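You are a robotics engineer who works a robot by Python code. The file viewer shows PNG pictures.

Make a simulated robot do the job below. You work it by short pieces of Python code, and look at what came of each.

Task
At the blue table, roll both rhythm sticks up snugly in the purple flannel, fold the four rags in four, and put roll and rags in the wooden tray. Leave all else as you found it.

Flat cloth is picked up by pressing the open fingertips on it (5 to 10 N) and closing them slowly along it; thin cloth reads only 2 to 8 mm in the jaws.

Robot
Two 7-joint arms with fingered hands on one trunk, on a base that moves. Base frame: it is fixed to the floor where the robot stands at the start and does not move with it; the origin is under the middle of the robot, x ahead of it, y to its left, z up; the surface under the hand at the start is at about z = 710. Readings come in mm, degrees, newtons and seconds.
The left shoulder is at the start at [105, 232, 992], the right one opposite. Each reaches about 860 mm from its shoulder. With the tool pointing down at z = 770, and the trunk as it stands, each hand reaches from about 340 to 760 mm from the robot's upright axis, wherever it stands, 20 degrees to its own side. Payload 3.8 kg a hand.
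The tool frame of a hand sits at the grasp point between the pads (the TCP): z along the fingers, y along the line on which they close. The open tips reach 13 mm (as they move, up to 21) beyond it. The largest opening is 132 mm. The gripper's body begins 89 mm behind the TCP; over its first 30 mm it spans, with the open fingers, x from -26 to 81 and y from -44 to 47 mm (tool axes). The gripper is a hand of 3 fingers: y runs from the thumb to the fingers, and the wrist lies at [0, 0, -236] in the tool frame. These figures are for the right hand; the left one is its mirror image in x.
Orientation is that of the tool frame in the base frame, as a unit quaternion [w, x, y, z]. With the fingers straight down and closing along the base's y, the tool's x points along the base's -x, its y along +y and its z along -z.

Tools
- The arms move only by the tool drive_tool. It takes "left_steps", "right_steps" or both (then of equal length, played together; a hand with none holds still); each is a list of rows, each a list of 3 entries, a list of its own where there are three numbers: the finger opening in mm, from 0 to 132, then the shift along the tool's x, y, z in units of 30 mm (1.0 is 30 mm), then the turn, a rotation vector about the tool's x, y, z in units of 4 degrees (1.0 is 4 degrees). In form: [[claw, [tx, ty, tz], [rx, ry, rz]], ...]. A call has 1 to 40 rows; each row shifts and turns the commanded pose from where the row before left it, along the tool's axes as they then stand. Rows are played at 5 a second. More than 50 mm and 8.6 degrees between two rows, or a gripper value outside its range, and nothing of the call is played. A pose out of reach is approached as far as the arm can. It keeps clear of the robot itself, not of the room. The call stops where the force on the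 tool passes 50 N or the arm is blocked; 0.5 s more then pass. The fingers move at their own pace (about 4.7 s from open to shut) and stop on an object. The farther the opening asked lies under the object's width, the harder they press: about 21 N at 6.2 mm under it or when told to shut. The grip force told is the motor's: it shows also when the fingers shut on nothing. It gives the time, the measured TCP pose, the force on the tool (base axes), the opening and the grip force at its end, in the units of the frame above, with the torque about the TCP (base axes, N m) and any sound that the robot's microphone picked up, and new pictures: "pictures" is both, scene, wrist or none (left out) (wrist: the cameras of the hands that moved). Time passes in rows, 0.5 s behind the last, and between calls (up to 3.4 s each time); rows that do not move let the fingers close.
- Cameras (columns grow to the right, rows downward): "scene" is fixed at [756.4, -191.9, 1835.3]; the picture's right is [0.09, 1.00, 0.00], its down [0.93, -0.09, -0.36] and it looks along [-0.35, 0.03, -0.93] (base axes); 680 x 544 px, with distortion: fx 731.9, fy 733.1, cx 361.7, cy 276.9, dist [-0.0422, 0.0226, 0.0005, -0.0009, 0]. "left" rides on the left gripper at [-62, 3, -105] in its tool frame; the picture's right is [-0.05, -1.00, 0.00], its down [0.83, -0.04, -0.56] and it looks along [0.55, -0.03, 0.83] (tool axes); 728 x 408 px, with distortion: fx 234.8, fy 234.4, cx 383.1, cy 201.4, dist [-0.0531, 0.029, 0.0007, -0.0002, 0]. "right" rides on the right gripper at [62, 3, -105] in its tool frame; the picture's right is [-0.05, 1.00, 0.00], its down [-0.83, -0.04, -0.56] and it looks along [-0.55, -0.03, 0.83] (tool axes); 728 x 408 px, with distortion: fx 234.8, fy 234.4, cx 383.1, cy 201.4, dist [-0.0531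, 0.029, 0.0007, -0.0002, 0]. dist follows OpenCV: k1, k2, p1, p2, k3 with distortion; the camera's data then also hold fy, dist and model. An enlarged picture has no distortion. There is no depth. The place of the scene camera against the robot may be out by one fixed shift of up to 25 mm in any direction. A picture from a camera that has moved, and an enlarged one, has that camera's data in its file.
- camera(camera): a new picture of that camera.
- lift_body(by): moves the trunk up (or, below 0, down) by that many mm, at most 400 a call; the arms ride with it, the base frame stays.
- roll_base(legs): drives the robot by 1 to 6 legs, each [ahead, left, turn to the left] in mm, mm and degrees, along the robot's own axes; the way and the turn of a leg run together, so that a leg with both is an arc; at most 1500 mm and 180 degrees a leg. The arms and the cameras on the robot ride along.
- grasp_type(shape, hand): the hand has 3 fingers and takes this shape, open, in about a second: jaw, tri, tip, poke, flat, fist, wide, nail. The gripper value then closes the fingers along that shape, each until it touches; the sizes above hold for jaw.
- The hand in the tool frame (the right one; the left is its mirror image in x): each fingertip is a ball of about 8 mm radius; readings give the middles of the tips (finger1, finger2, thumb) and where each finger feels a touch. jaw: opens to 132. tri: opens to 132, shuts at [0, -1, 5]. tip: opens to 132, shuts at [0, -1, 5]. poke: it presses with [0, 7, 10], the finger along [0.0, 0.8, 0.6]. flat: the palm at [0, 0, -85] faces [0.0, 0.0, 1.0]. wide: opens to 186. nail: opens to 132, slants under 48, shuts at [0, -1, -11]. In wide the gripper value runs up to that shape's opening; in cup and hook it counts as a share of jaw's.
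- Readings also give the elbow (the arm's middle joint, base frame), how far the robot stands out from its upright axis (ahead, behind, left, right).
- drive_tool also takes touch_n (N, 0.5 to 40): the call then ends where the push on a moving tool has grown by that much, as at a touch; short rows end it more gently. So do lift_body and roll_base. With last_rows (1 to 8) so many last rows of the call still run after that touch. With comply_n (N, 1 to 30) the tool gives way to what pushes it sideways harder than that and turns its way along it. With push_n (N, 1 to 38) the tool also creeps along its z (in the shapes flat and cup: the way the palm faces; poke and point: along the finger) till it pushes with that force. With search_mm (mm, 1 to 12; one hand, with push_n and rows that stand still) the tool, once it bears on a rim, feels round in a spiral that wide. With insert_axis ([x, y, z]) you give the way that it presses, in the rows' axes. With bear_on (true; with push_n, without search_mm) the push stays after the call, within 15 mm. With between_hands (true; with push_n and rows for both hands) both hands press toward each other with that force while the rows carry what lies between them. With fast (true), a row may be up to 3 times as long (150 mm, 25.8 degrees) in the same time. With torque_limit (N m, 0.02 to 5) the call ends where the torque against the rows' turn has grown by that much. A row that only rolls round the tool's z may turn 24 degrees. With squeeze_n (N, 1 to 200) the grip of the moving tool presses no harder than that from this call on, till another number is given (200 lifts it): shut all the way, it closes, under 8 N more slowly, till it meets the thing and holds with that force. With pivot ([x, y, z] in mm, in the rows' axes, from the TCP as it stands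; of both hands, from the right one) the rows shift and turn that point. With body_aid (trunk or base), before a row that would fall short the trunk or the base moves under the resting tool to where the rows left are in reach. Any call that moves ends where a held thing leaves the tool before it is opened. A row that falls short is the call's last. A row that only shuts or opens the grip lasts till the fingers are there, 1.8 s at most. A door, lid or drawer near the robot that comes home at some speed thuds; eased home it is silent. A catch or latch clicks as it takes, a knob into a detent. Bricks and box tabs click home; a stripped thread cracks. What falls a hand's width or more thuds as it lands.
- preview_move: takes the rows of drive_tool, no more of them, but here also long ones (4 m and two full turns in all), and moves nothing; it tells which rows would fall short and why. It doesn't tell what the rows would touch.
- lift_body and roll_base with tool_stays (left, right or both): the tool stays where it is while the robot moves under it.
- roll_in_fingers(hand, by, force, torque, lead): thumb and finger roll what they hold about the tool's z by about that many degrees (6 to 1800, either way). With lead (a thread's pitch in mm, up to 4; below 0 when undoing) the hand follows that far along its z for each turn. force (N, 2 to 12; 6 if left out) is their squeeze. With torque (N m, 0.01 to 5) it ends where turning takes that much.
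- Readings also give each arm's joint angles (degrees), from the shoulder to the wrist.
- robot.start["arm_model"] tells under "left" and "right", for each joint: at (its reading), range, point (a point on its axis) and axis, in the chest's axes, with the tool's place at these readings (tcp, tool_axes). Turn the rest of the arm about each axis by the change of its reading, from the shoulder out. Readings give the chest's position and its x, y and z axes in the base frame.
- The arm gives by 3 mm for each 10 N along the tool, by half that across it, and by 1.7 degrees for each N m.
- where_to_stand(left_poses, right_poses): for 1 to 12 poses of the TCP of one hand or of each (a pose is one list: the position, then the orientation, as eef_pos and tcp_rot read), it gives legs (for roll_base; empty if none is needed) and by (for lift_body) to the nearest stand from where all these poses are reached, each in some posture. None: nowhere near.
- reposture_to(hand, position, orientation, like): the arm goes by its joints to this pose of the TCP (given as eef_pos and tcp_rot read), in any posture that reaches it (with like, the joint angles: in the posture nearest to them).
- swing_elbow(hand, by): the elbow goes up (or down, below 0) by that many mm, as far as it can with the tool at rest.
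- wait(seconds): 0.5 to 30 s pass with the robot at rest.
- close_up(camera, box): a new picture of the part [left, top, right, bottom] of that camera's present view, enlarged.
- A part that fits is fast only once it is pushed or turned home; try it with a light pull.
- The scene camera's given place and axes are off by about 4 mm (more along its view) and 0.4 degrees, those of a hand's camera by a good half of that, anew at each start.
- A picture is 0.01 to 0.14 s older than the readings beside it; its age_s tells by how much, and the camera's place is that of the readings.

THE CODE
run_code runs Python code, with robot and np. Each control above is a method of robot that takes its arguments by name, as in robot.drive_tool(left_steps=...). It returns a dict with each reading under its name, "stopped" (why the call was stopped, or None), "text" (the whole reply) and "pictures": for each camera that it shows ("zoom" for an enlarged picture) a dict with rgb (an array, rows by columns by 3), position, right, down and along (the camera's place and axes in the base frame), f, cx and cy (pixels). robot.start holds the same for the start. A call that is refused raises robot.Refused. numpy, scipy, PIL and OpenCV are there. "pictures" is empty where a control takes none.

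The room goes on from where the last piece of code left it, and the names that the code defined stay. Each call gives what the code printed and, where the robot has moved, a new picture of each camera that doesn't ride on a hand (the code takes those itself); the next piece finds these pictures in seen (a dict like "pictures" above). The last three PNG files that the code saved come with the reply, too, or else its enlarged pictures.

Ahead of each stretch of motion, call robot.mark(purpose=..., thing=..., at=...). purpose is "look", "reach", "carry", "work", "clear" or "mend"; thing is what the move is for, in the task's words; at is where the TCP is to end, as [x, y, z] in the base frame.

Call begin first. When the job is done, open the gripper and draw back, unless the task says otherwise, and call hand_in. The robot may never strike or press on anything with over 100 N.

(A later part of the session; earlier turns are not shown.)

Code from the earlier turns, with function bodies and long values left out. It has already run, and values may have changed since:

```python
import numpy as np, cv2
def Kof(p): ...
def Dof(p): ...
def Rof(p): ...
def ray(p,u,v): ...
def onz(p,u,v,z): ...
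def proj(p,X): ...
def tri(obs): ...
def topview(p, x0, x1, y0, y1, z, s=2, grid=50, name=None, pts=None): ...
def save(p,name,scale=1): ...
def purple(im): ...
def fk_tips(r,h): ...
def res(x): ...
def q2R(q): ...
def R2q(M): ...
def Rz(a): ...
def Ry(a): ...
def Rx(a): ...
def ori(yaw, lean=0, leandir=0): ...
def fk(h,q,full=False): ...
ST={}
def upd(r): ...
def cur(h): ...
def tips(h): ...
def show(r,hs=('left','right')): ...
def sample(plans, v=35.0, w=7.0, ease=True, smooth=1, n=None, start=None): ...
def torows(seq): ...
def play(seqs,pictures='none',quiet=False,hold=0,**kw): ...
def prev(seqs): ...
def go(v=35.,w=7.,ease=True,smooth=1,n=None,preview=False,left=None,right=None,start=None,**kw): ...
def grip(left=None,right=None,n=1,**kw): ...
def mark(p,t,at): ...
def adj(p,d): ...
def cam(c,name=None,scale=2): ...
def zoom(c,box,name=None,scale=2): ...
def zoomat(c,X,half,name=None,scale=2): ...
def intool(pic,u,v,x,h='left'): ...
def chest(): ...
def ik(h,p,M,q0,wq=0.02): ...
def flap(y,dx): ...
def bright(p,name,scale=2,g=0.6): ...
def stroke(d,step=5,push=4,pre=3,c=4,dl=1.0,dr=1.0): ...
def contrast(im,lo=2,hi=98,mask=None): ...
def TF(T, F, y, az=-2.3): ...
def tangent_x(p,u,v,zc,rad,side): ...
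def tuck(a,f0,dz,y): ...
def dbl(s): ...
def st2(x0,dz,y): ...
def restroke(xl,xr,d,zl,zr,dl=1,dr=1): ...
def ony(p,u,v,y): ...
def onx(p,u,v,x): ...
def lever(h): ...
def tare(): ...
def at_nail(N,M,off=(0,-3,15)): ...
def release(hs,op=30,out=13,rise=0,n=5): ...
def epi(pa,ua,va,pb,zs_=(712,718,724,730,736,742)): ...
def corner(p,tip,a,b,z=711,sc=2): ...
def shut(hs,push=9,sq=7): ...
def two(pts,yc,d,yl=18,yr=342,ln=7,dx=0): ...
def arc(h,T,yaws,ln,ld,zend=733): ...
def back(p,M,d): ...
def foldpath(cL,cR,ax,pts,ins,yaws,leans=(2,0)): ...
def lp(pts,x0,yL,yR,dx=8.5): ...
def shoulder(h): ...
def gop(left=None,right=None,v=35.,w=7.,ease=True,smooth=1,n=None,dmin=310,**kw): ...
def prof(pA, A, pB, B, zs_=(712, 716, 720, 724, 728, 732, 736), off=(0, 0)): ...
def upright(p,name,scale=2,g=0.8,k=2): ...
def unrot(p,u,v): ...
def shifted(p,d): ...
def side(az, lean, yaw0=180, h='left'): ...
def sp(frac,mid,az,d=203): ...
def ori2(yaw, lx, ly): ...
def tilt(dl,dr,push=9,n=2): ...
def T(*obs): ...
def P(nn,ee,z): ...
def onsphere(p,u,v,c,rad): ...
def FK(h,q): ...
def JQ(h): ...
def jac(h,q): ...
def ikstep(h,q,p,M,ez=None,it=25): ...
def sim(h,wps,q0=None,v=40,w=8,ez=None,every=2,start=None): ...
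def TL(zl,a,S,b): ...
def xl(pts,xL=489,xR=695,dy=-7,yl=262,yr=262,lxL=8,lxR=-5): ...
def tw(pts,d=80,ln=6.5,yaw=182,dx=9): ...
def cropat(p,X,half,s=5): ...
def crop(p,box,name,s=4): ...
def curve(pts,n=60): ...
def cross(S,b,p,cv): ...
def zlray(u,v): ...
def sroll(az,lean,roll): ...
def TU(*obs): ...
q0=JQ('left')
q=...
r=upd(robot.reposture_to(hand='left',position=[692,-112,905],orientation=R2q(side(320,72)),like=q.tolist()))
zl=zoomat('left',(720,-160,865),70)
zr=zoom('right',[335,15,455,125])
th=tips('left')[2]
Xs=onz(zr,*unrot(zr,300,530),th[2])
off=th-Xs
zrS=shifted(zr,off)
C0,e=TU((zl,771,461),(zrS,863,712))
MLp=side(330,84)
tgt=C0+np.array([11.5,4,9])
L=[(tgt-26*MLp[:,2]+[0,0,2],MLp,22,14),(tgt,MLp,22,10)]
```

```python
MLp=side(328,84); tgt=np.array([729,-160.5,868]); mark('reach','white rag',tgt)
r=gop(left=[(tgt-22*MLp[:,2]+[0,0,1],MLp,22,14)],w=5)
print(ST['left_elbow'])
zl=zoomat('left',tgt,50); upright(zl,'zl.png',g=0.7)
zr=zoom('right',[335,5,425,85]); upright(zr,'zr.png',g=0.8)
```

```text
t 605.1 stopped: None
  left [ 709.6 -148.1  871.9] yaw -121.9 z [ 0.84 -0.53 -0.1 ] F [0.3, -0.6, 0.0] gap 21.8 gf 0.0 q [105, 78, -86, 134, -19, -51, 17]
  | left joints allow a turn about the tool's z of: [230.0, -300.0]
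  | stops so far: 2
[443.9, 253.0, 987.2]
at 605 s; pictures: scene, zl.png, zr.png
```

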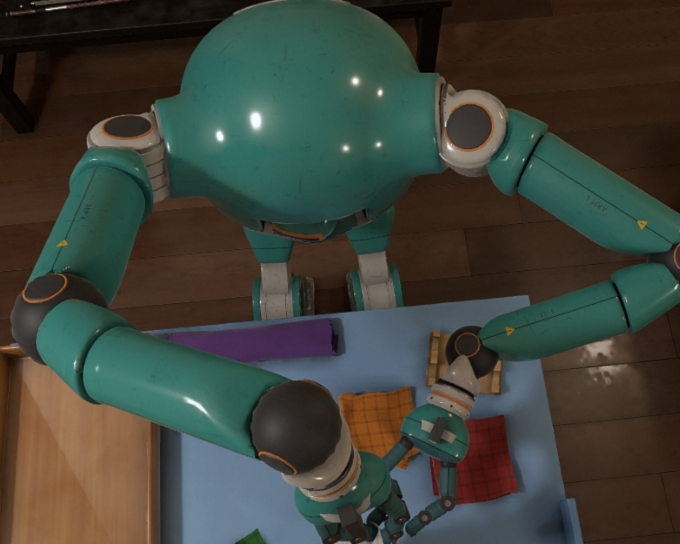

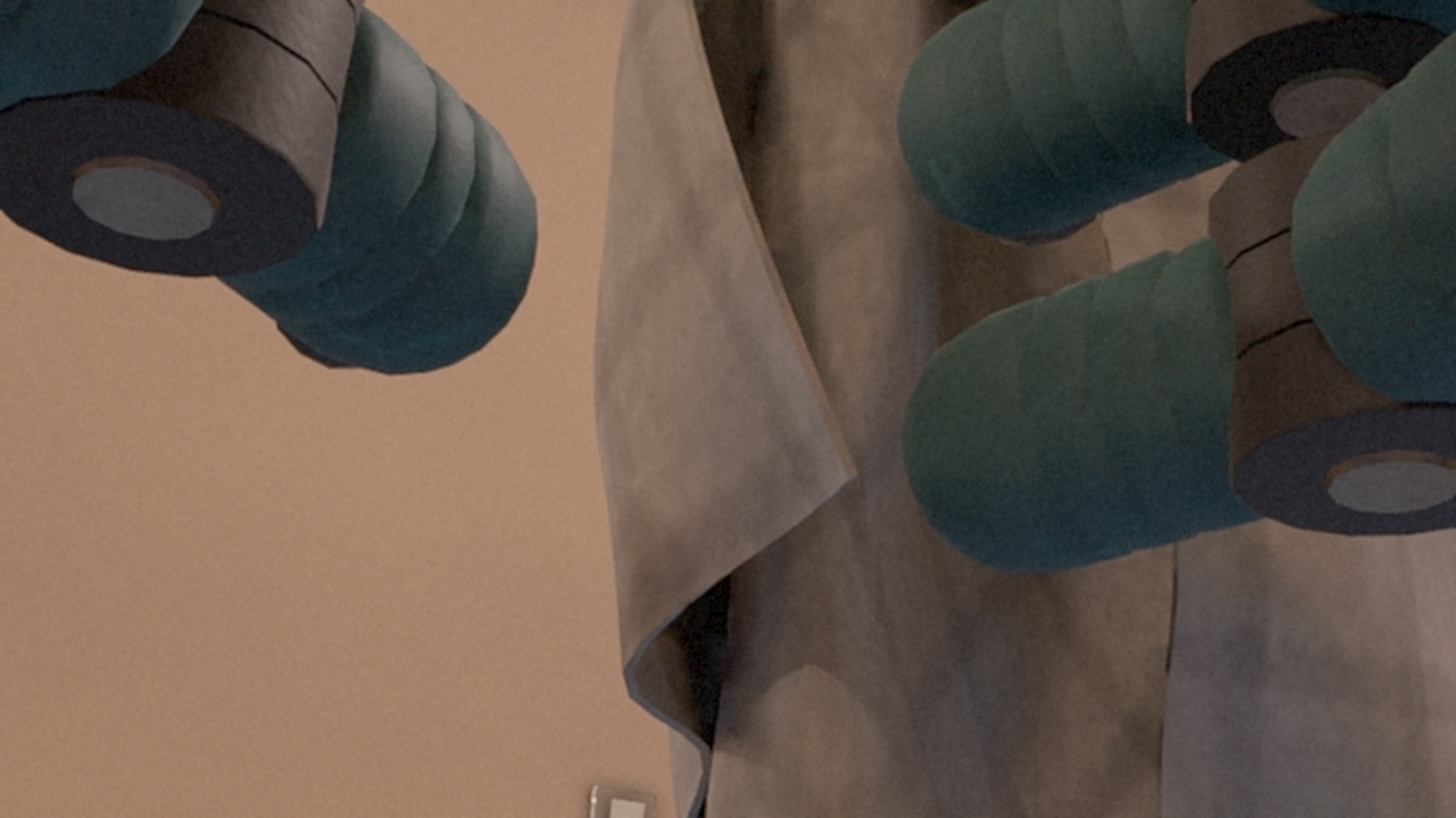

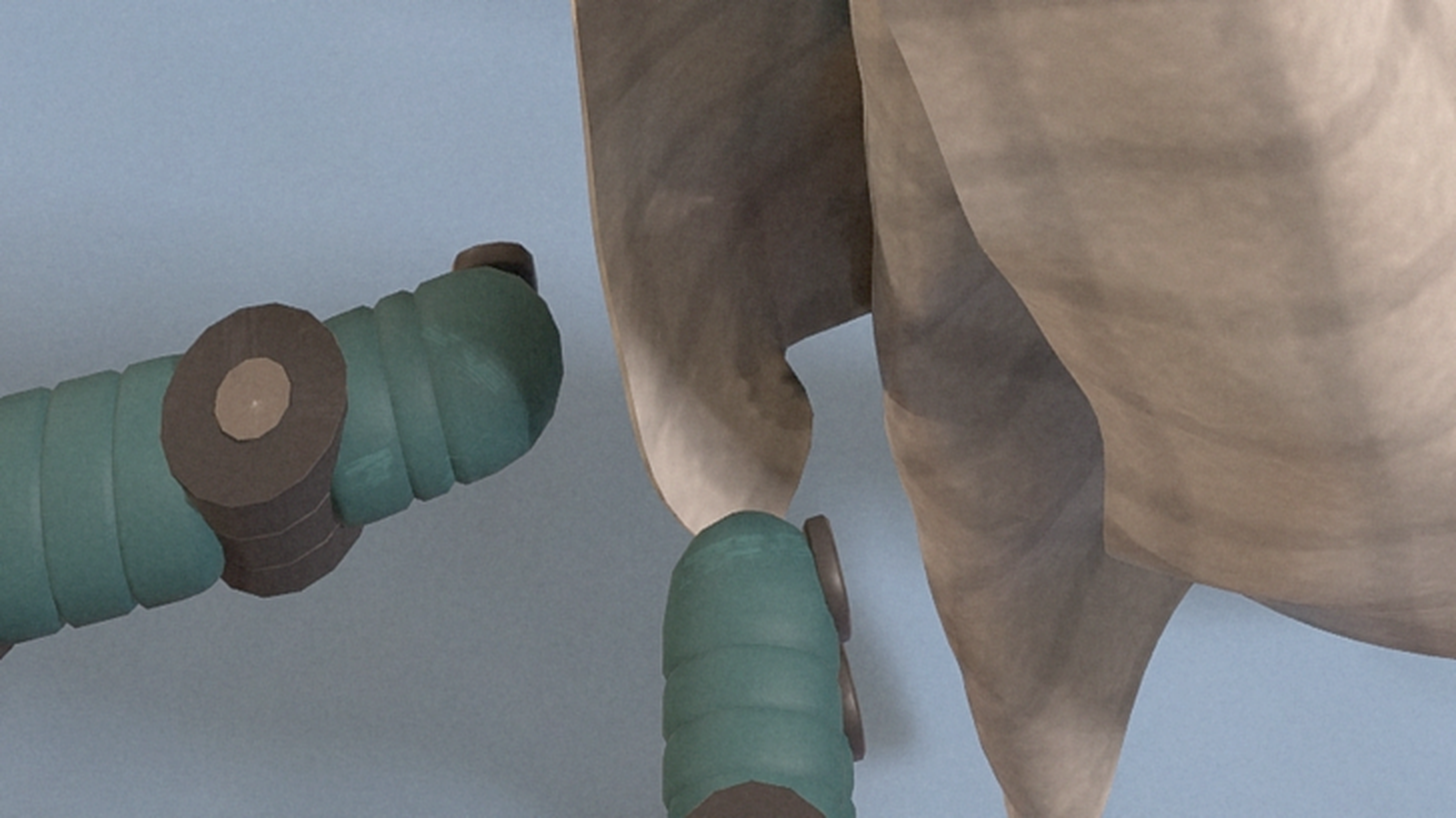

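```python
import inspect
print(cur('left'),cur('right'),tgt)
pl=cam('left'); upright(pl,'a.png')
pr=cam('right'); bright(pr,'b.png',2)
ps=cam('scene'); bright(ps,'c.png',2)
```

```text
(array([ 709.6, -148.1,  871.9]), array([[ 0.08381571, -0.52844862,  0.84481772],
       [-0.05626518, -0.8489581 , -0.52545634],
       [ 0.99489153, -0.00349232, -0.10088928]])) (array([ 733.1, -186.1, 1055.7]), array([[-0.9064322 , -0.26186512,  0.33137189],
       [-0.19274811,  0.95460024,  0.22712673],
       [-0.37580425,  0.14200367, -0.9157544 ]])) [ 729.  -160.5  868. ]
at 605 s; pictures: a.png, b.png, c.png
```

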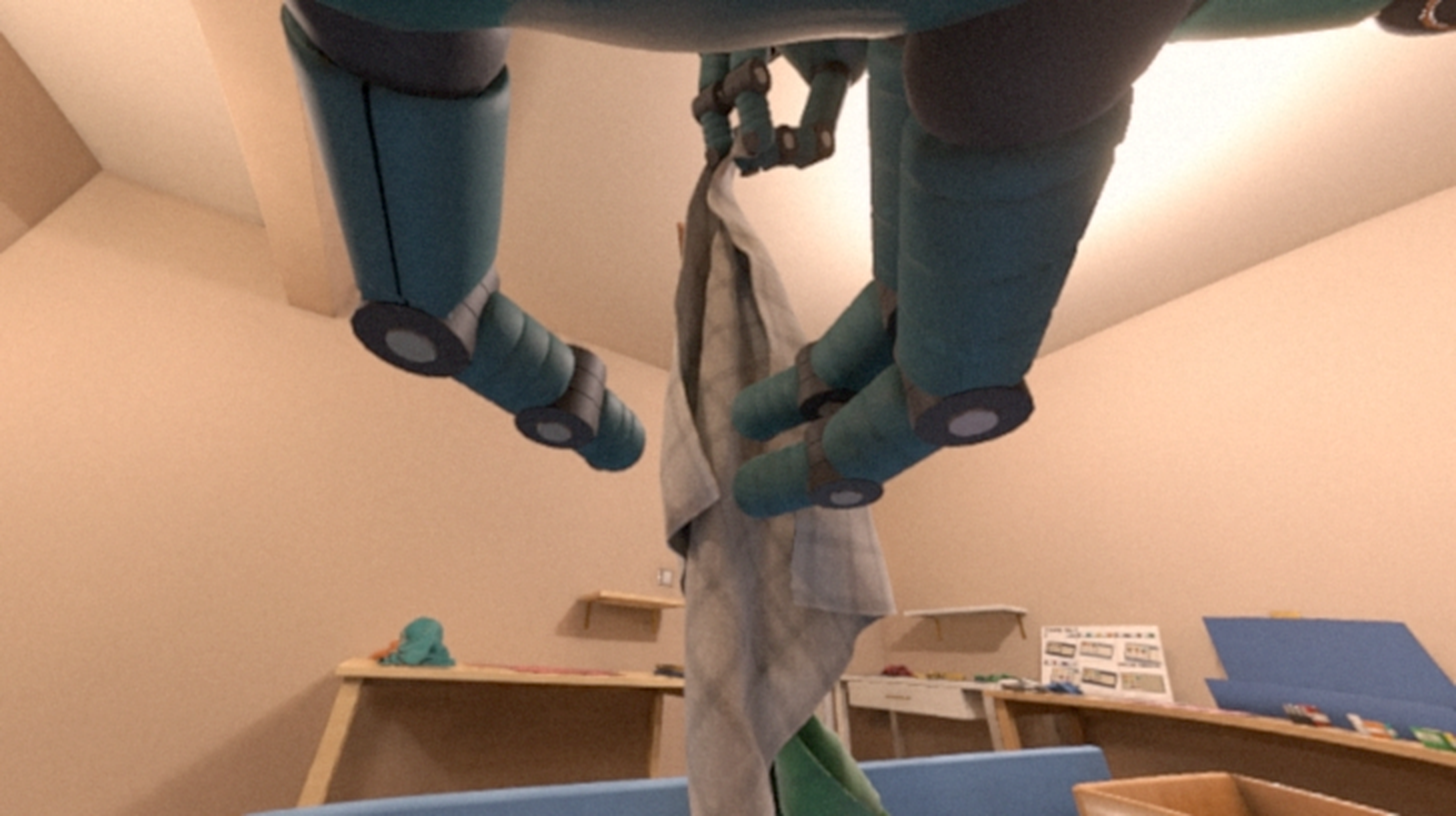

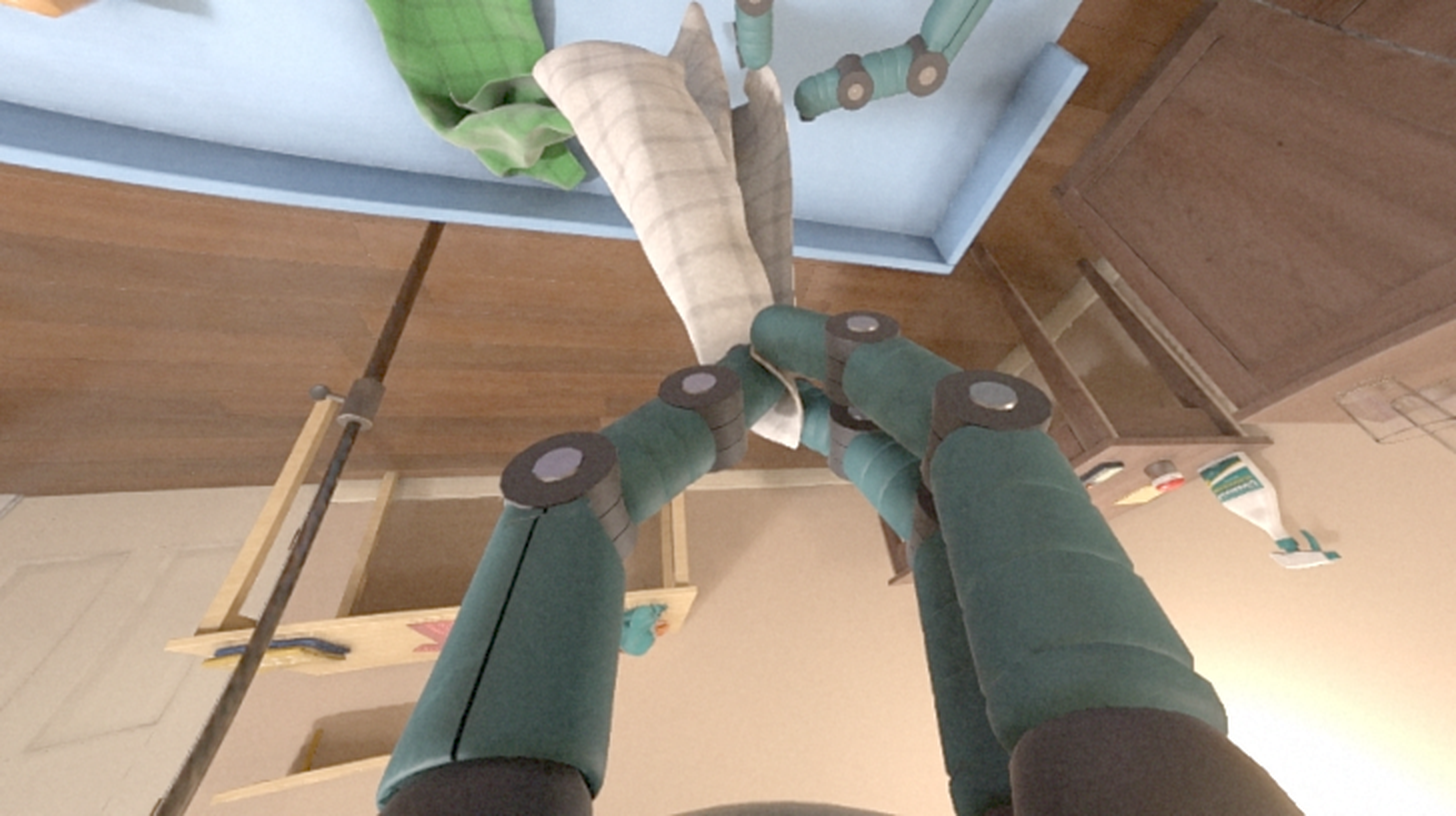

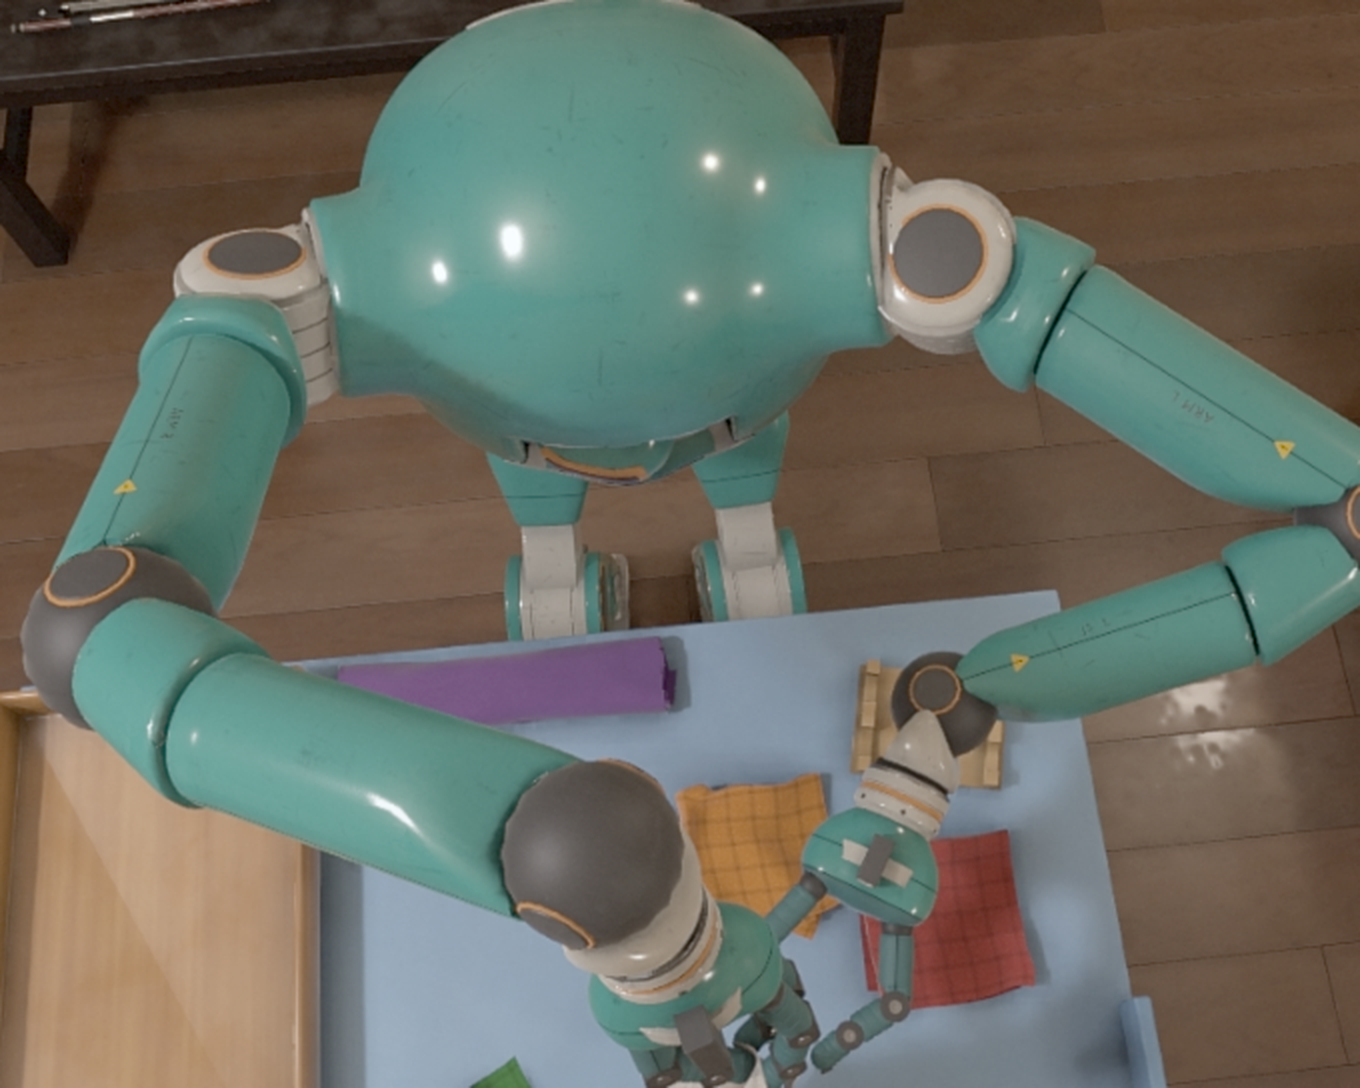

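```python
mark('reach','white rag corner',tgt.tolist())
t2=tgt+MLp[:,1]*1.5+np.array([0,0,-1.])
r=gop(left=[(t2,MLp,22)],v=12)
pl=cam('left'); upright(pl,'a.png')
z=zoomat('right',t2,45,'b.png')
print(tips('left'))
```

```text
t 606.0 stopped: None
  left [ 728.7 -162.   865.7] yaw -122.1 z [ 0.84 -0.53 -0.1 ] F [0.3, -0.7, 0.0] gap 21.8 gf 0.0 q [105, 74, -86, 129, -18, -50, 16]
  | left joints allow a turn about the tool's z of: [230.0, -300.0]
  | stops so far: 2
[[ 722.06920763 -179.63406584  853.19710776]
 [ 723.64226028 -181.76549519  877.16797579]
 [ 743.22538831 -146.67244238  865.23194877]]
at 606 s; pictures: scene, a.png, b.png
```

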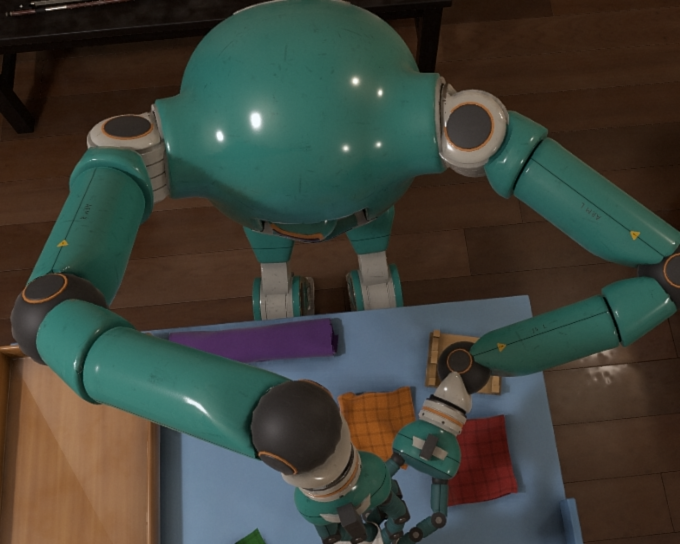

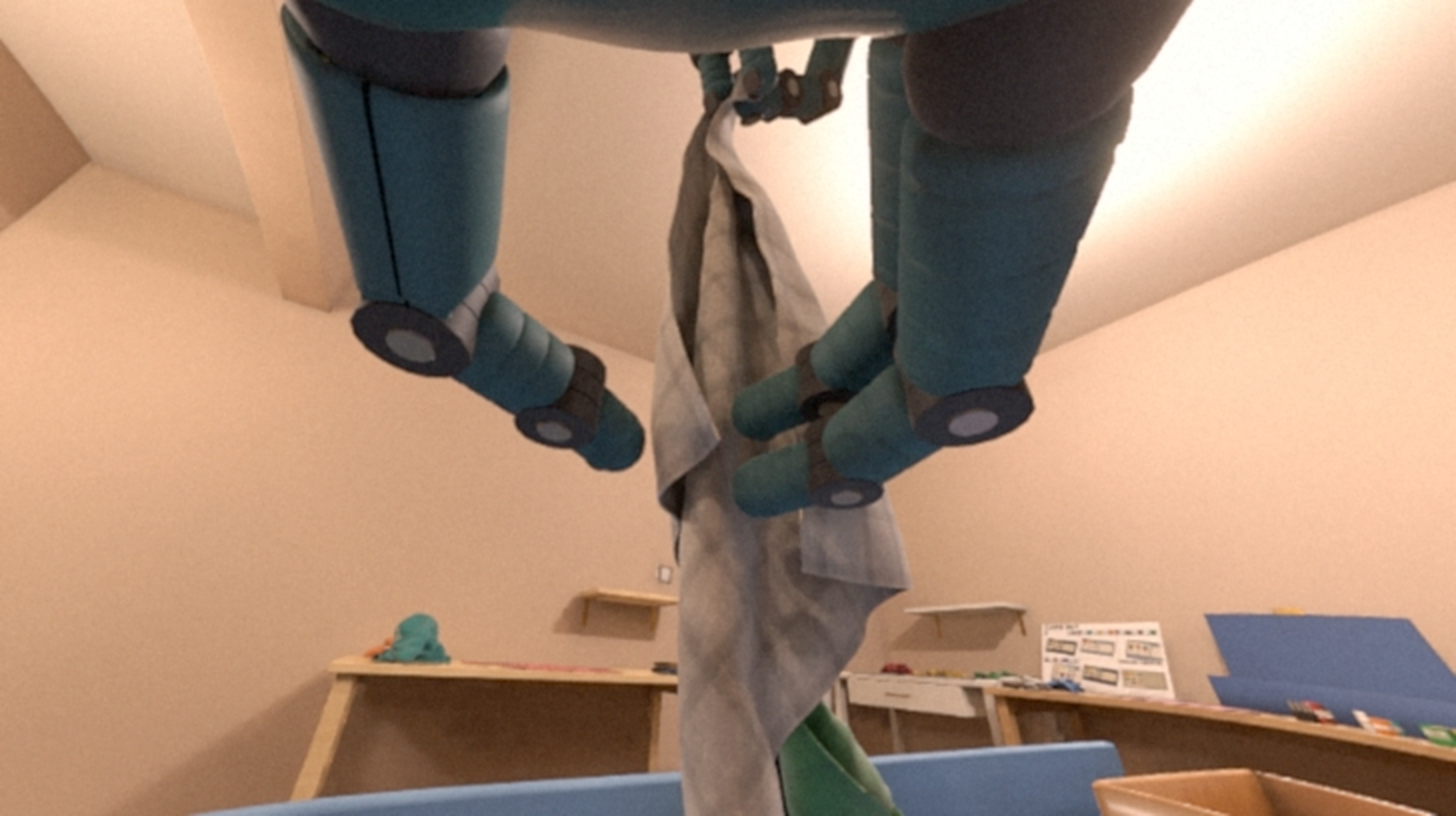

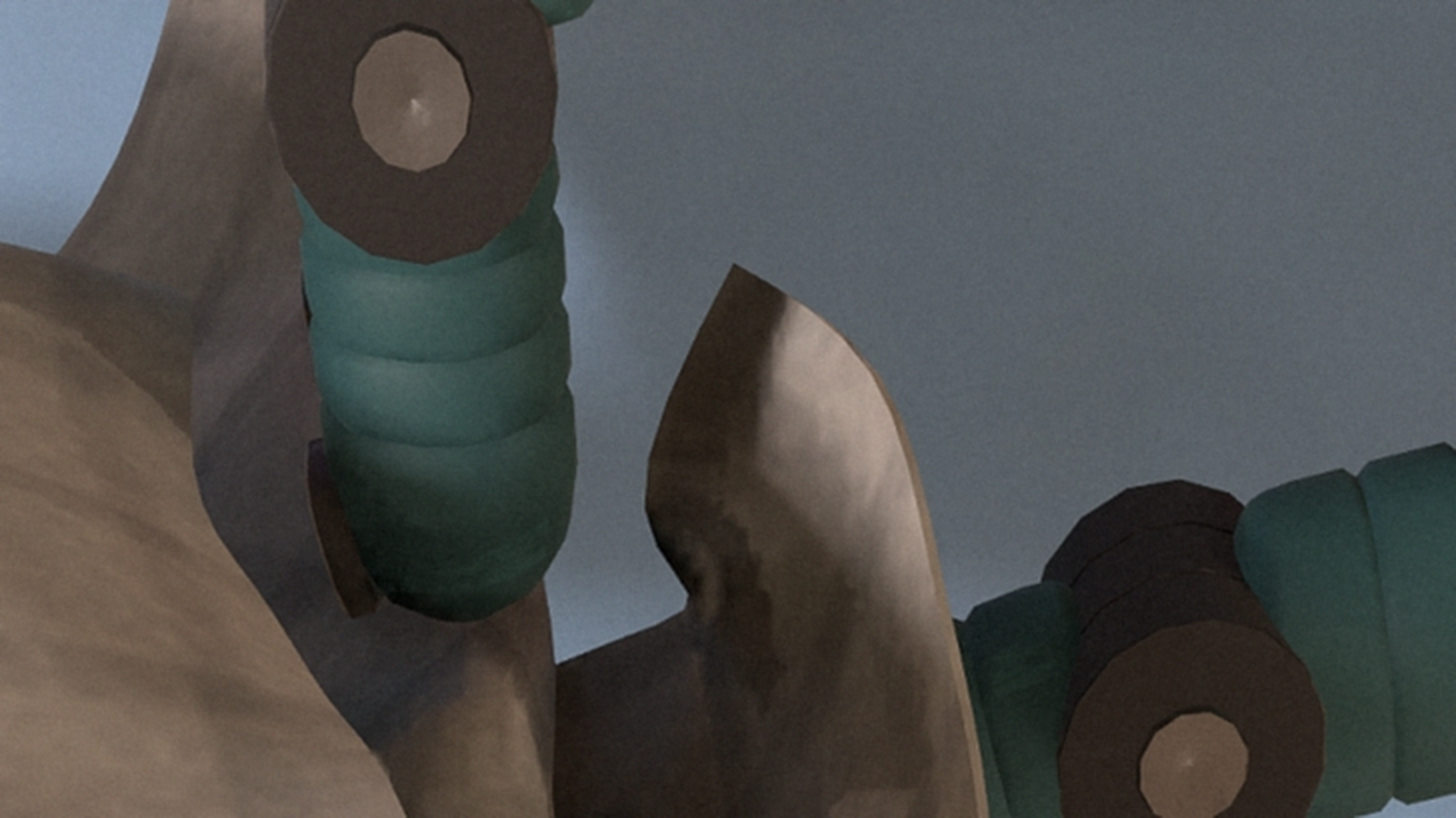

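```python
X,e=tri([(pl,*unrot(pl,718,438)),(z,735/2,265/2)]); print(X,e)
p0=shifted(pl,np.array([709.6,-148.1,871.9])-cur('left')[0])
X2=TU((pl,718,438),(p0,718,497)); print(X2)
p,M=cur('left'); print(M.T@(X-p),M.T@(X2[0]-p))
X3=TU((pl,660,495),(p0,668,540)); print(X3,M.T@(X3[0]-p))
X4=TU((pl,676,318),(p0,680,375)); print(X4,M.T@(X4[0]-p))
zl=zoomat('left',p,45); upright(zl,'a.png')
pr=cam('right'); bright(pr,'b.png',2)
```

```text
[ 720.40567401 -163.82513335  862.4605773 ] [1.7, 1.7]
(array([ 713.2, -160.6,  858.3]), [0.2, 0.2])
[-3.82464025  5.96087485 -5.69744792] [ -8.75979806   7.06710286 -13.04959751]
(array([ 738., -160.,  851.]), [0.1, 0.1]) [-13.94497832  -6.59027954   8.28768938]
(array([ 737.9, -160.6,  908.7]), [0.3, 0.3]) [43.4777711  -6.19874965  2.61895463]
at 606 s; pictures: a.png, b.png
```

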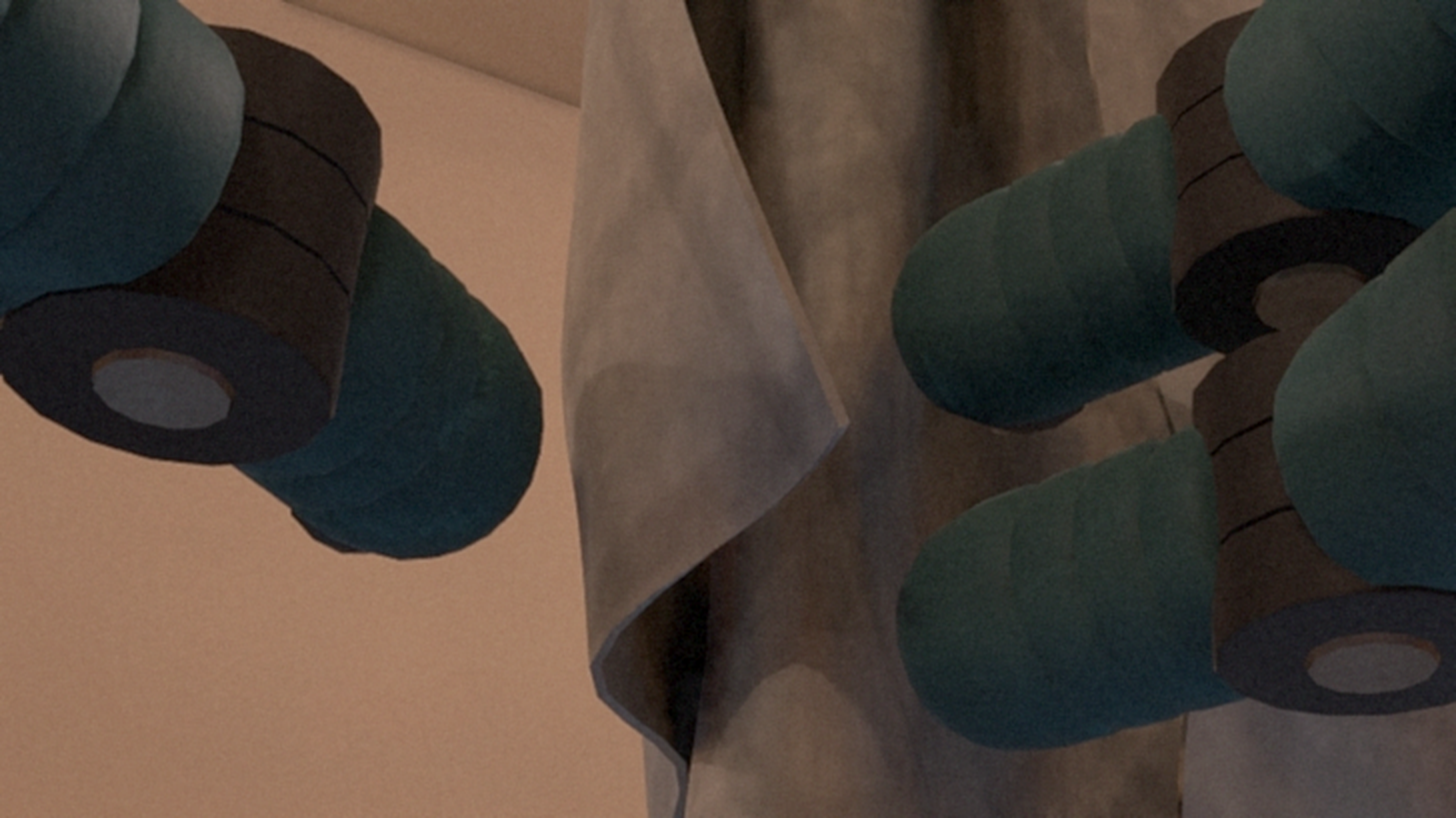

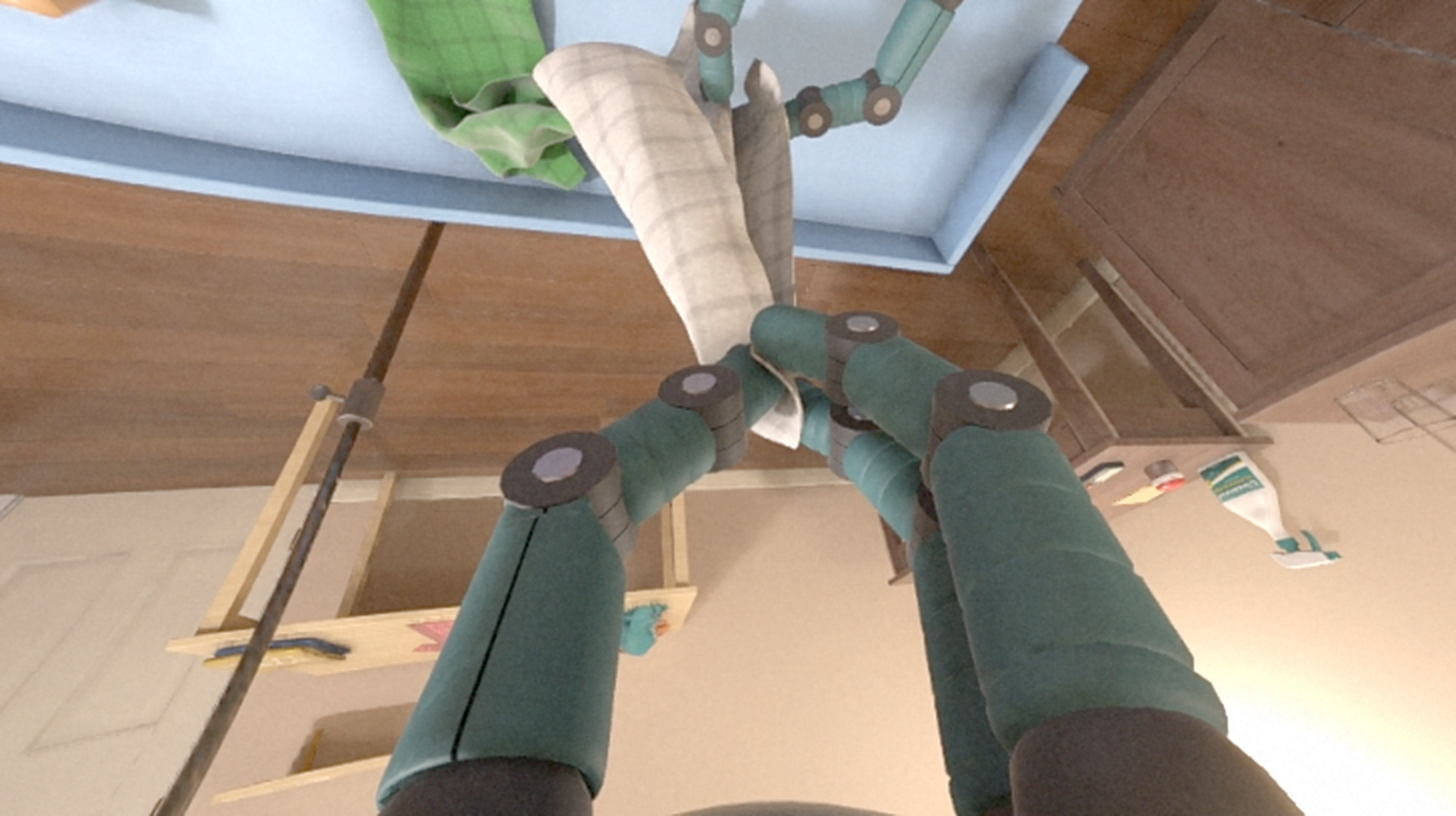

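```python
mark('reach','white rag corner',cur('left')[0].tolist())
r=grip(left=0,n=1,squeeze_n=8)
pl=cam('left'); upright(pl,'a.png')
zl=zoomat('left',cur('left')[0],45); upright(zl,'b.png')
pr=cam('right'); bright(pr,'c.png',2)
```

```text
t 607.8 stopped: None
  left [ 728.6 -161.7  866. ] yaw -121.9 z [ 0.84 -0.53 -0.1 ] F [0.3, -0.7, 0.1] gap 0.0 gf 7.8 q [105, 74, -86, 129, -18, -50, 16]
  | left_mean force: [0.29, -0.63, 0.04]
  | right_mean force: [-0.33, -0.68, -0.18]
  | left joints allow a turn about the tool's z of: [230.0, -300.0]
  | stops so far: 2
at 608 s; pictures: scene, a.png, b.png, c.png
```

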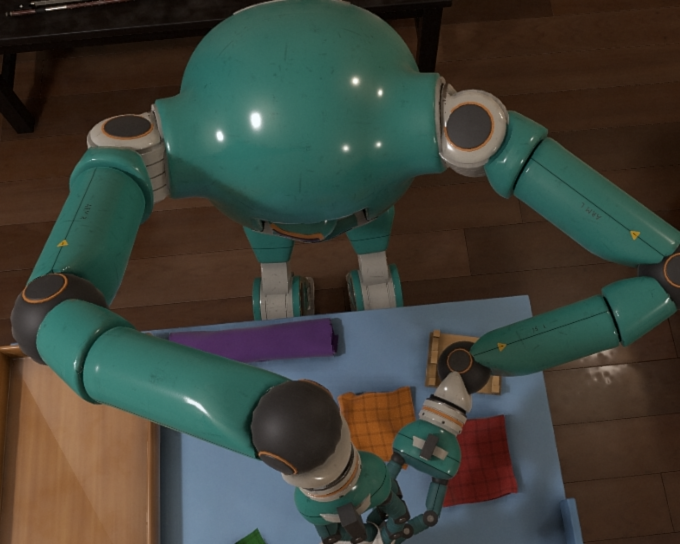

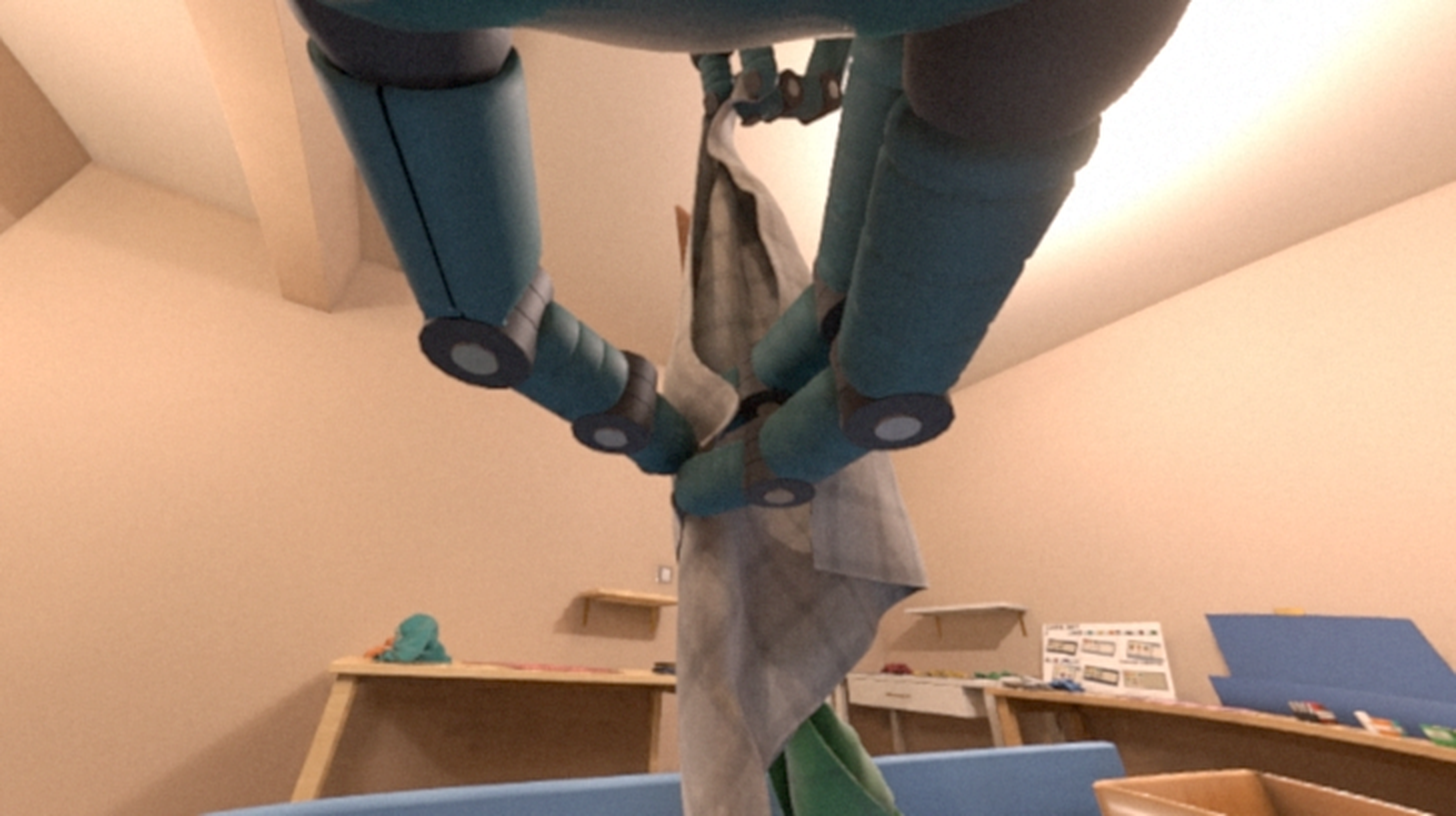

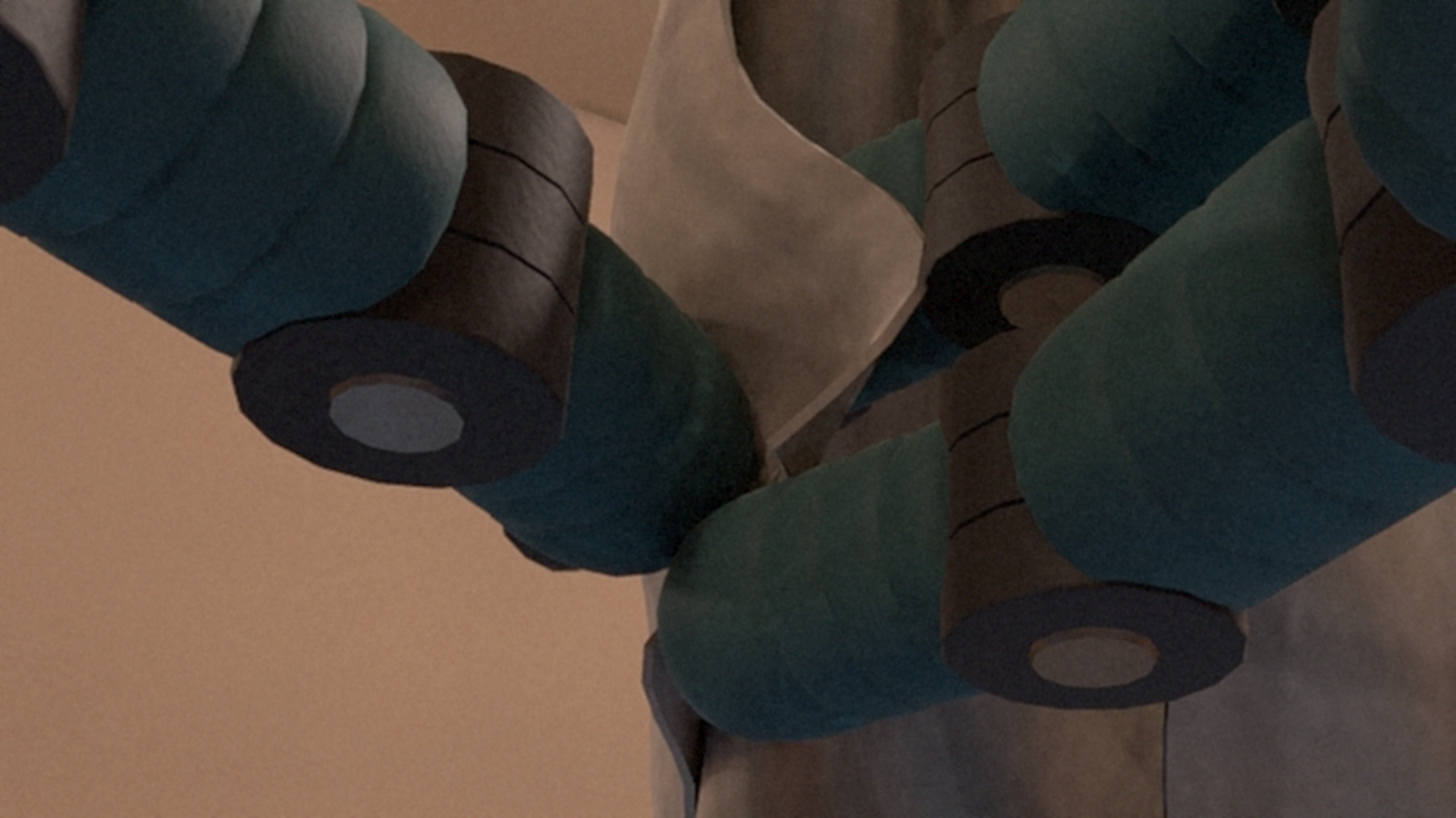

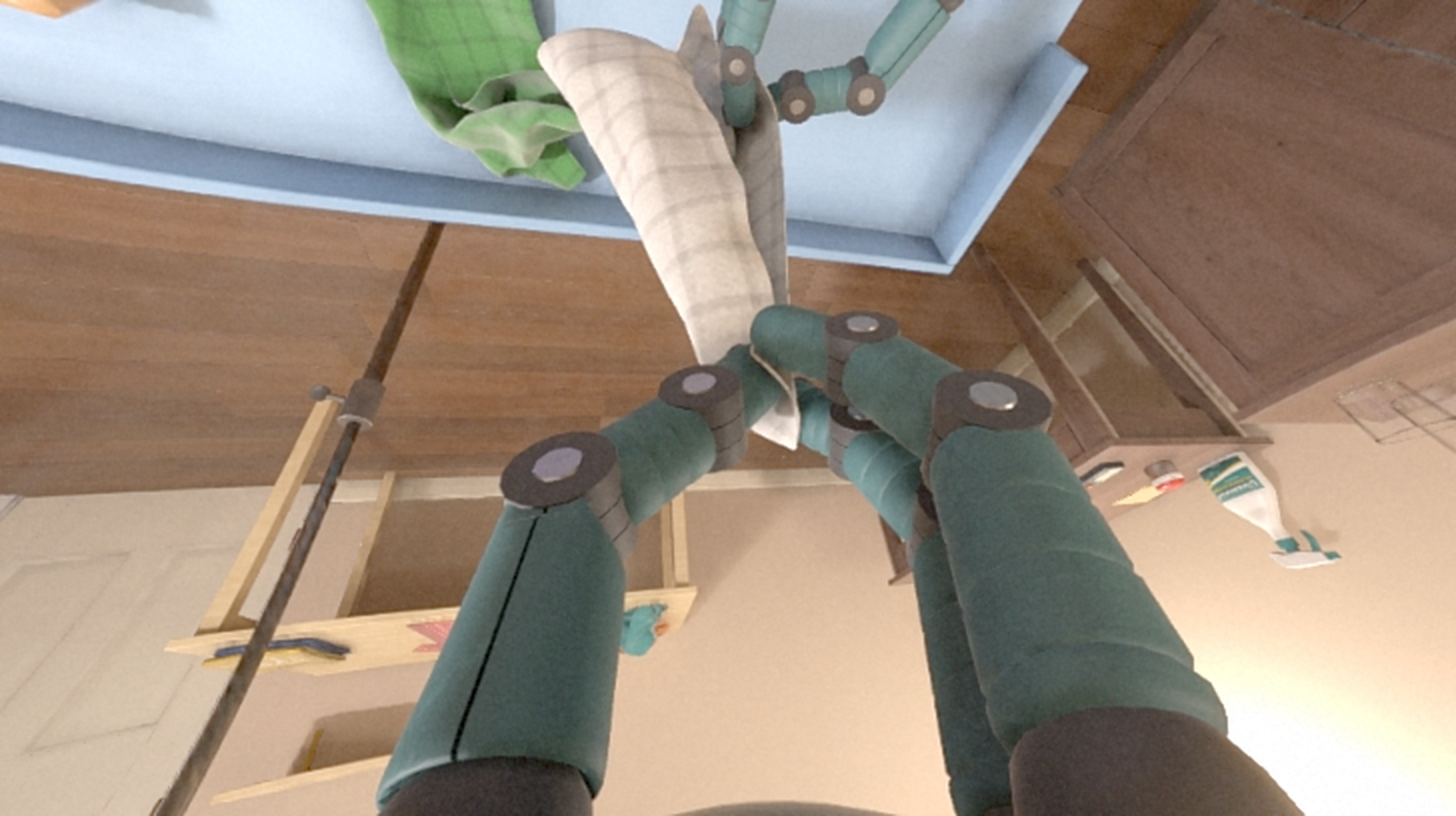

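```python
L=[((650,-205,945),side(328,68),0),((565,-305,1080),side(330,48),0),((505,-425,1165),side(335,36),0)]
R=[((748,-235,1082),ori(150,22,20),0),((728,-330,1105),ori(210,24,5),0),((688,-432,1120),ori(258,25,0),0)]
sim('left',L); sim('right',R)
s=sample({'left':L,'right':R},35,9,True,1,None)
print([round(np.linalg.norm(a[0]-b[0])) for a,b in zip(s['left'],s['right'])])
r=go(left=L,right=R,v=35,w=9,preview=True); print(r['text'] if isinstance(r,dict) else r)
```

```text
0 [105  74 -86 129 -18 -50  16] elbow [458. 239. 980.] margin 14 j 4
2 [118  75 -87 138   6 -56   7] elbow [ 464.  228. 1029.] margin 5 j 4
4 [137  71 -84 141  38 -64   0] elbow [ 471.  195. 1097.] margin 3 j 4
6 [151  63 -79 134  64 -70  -4] elbow [ 472.  145. 1157.] margin 10 j 4
8 [161  53 -75 120  85 -76 -11] elbow [ 462.   88. 1204.] margin 9 j 1
10 [168  41 -74 102  96 -83 -15] elbow [ 445.   17. 1237.] margin 1 j 1
12 [174  27 -73  80 104 -91 -20] elbow [ 415.  -59. 1253.] margin -4 j 1
13 [177  23 -72  71 105 -93 -22] elbow [ 401.  -85. 1256.] margin -6 j 1
0 [152  41 -78  66 -76  88 137] elbow [ 504. -474. 1162.] margin 18 j 1
2 [152  41 -78  64 -76  90 124] elbow [ 503. -473. 1164.] margin 17 j 1
4 [153  41 -77  62 -77  93 106] elbow [ 501. -474. 1167.] margin 17 j 1
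6 [153  42 -77  61 -79  95  89] elbow [ 499. -477. 1170.] margin 16 j 1
8 [154  44 -77  62 -80  97  73] elbow [ 496. -490. 1173.] margin 16 j 1
10 [154  48 -76  66 -80  99  57] elbow [ 492. -508. 1175.] margin 16 j 6
12 [154  51 -76  69 -81 100  42] elbow [ 487. -527. 1176.] margin 14 j 6
14 [154  55 -75  73 -82 101  26] elbow [ 480. -548. 1176.] margin 13 j 6
16 [154  60 -74  78 -82 103  10] elbow [ 470. -573. 1174.] margin 11 j 6
18 [154  65 -73  82 -82 105  -7] elbow [ 458. -599. 1171.] margin 10 j 6
20 [154  70 -72  85 -81 106 -24] elbow [ 445. -622. 1167.] margin 8 j 6
21 [154  71 -72  86 -81 107 -28] elbow [ 441. -630. 1165.] margin 8 j 6
[191, 186, 180, 174, 171, 170, 168, 164, 159, 157, 156, 158, 161, 166, 169, 171, 175, 180, 185, 189]
preview: every row is in reach
left fingertips at the last pose, as now bent (base frame): [[498.0, -426.0, 1155.0], [517.0, -434.0, 1168.0], [511.0, -419.0, 1162.0]]
right fingertips at the last pose, as now bent (base frame): [[701.0, -438.0, 1120.0], [680.0, -435.0, 1108.0], [691.0, -428.0, 1117.0]]
every row is in reach
left fingertips at the last pose, as now bent (base frame): [[498.0, -426.0, 1155.0], [517.0, -434.0, 1168.0], [511.0, -419.0, 1162.0]]
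right fingertips at the last pose, as now bent (base frame): [[701.0, -438.0, 1120.0], [680.0, -435.0, 1108.0], [691.0, -428.0, 1117.0]]
at 608 s; pictures: scene
```

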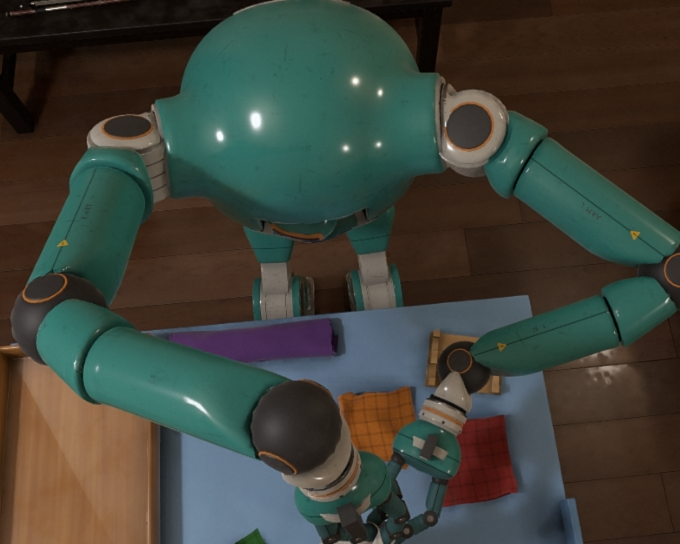

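```python
L=[((650,-205,945),side(326,70),0),((567,-303,1078),side(323,56),0),((508,-418,1162),side(322,48),0)]
R=[((748,-235,1082),ori(150,22,20),0),((728,-328,1105),ori(210,24,5),0),((690,-425,1120),ori(258,26,0),0)]
sim('left',L,every=4)
r=go(left=L,right=R,v=35,w=9,preview=True)
mark('work','white rag',[508,-418,1162])
r=gop(left=L,right=R,v=32,w=8.3)
print(ST['left_elbow'],ST['right_elbow'])
pl=cam('left'); upright(pl,'a.png')
pr=cam('right'); bright(pr,'b.png',2)
ps=cam('scene'); bright(ps,'c.png',2)
```

```text
0 [105  74 -86 129 -18 -50  16] elbow [458. 239. 980.] margin 14 j 4
4 [134  73 -85 142  32 -60   0] elbow [ 466.  206. 1088.] margin 2 j 4
8 [159  59 -77 127  75 -68 -10] elbow [ 459.  120. 1192.] margin 11 j 1
12 [171  37 -72  98  95 -77 -21] elbow [ 431.   -2. 1249.] margin -1 j 1
13 [173  34 -72  92  97 -78 -23] elbow [ 422.  -23. 1255.] margin -3 j 1
preview: every row is in reach
left fingertips at the last pose, as now bent (base frame): [[503.0, -419.0, 1151.0], [517.0, -429.0, 1168.0], [516.0, -414.0, 1160.0]]
right fingertips at the last pose, as now bent (base frame): [[703.0, -431.0, 1120.0], [682.0, -428.0, 1108.0], [693.0, -421.0, 1117.0]]
NOT PLAYED: wrist near shoulder left [359. 349. 337. 325. 314. 306. 300. 299. 301. 306. 315. 325. 338. 352.
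 369. 387. 405. 425. 446. 468. 488. 501.]
Traceback (most recent call last):
  File "code319", line 6, in <module>
    r=gop(left=L,right=R,v=32,w=8.3)
  File "code136", line 9, in gop
    if d[1:].min()<min(dmin,d[0]-0.5): print('NOT PLAYED: wrist near shoulder',h,d.round()); raise SystemExit
                                                                                             ^^^^^^^^^^^^^^^^
SystemExit
at 608 s; pictures: scene
```

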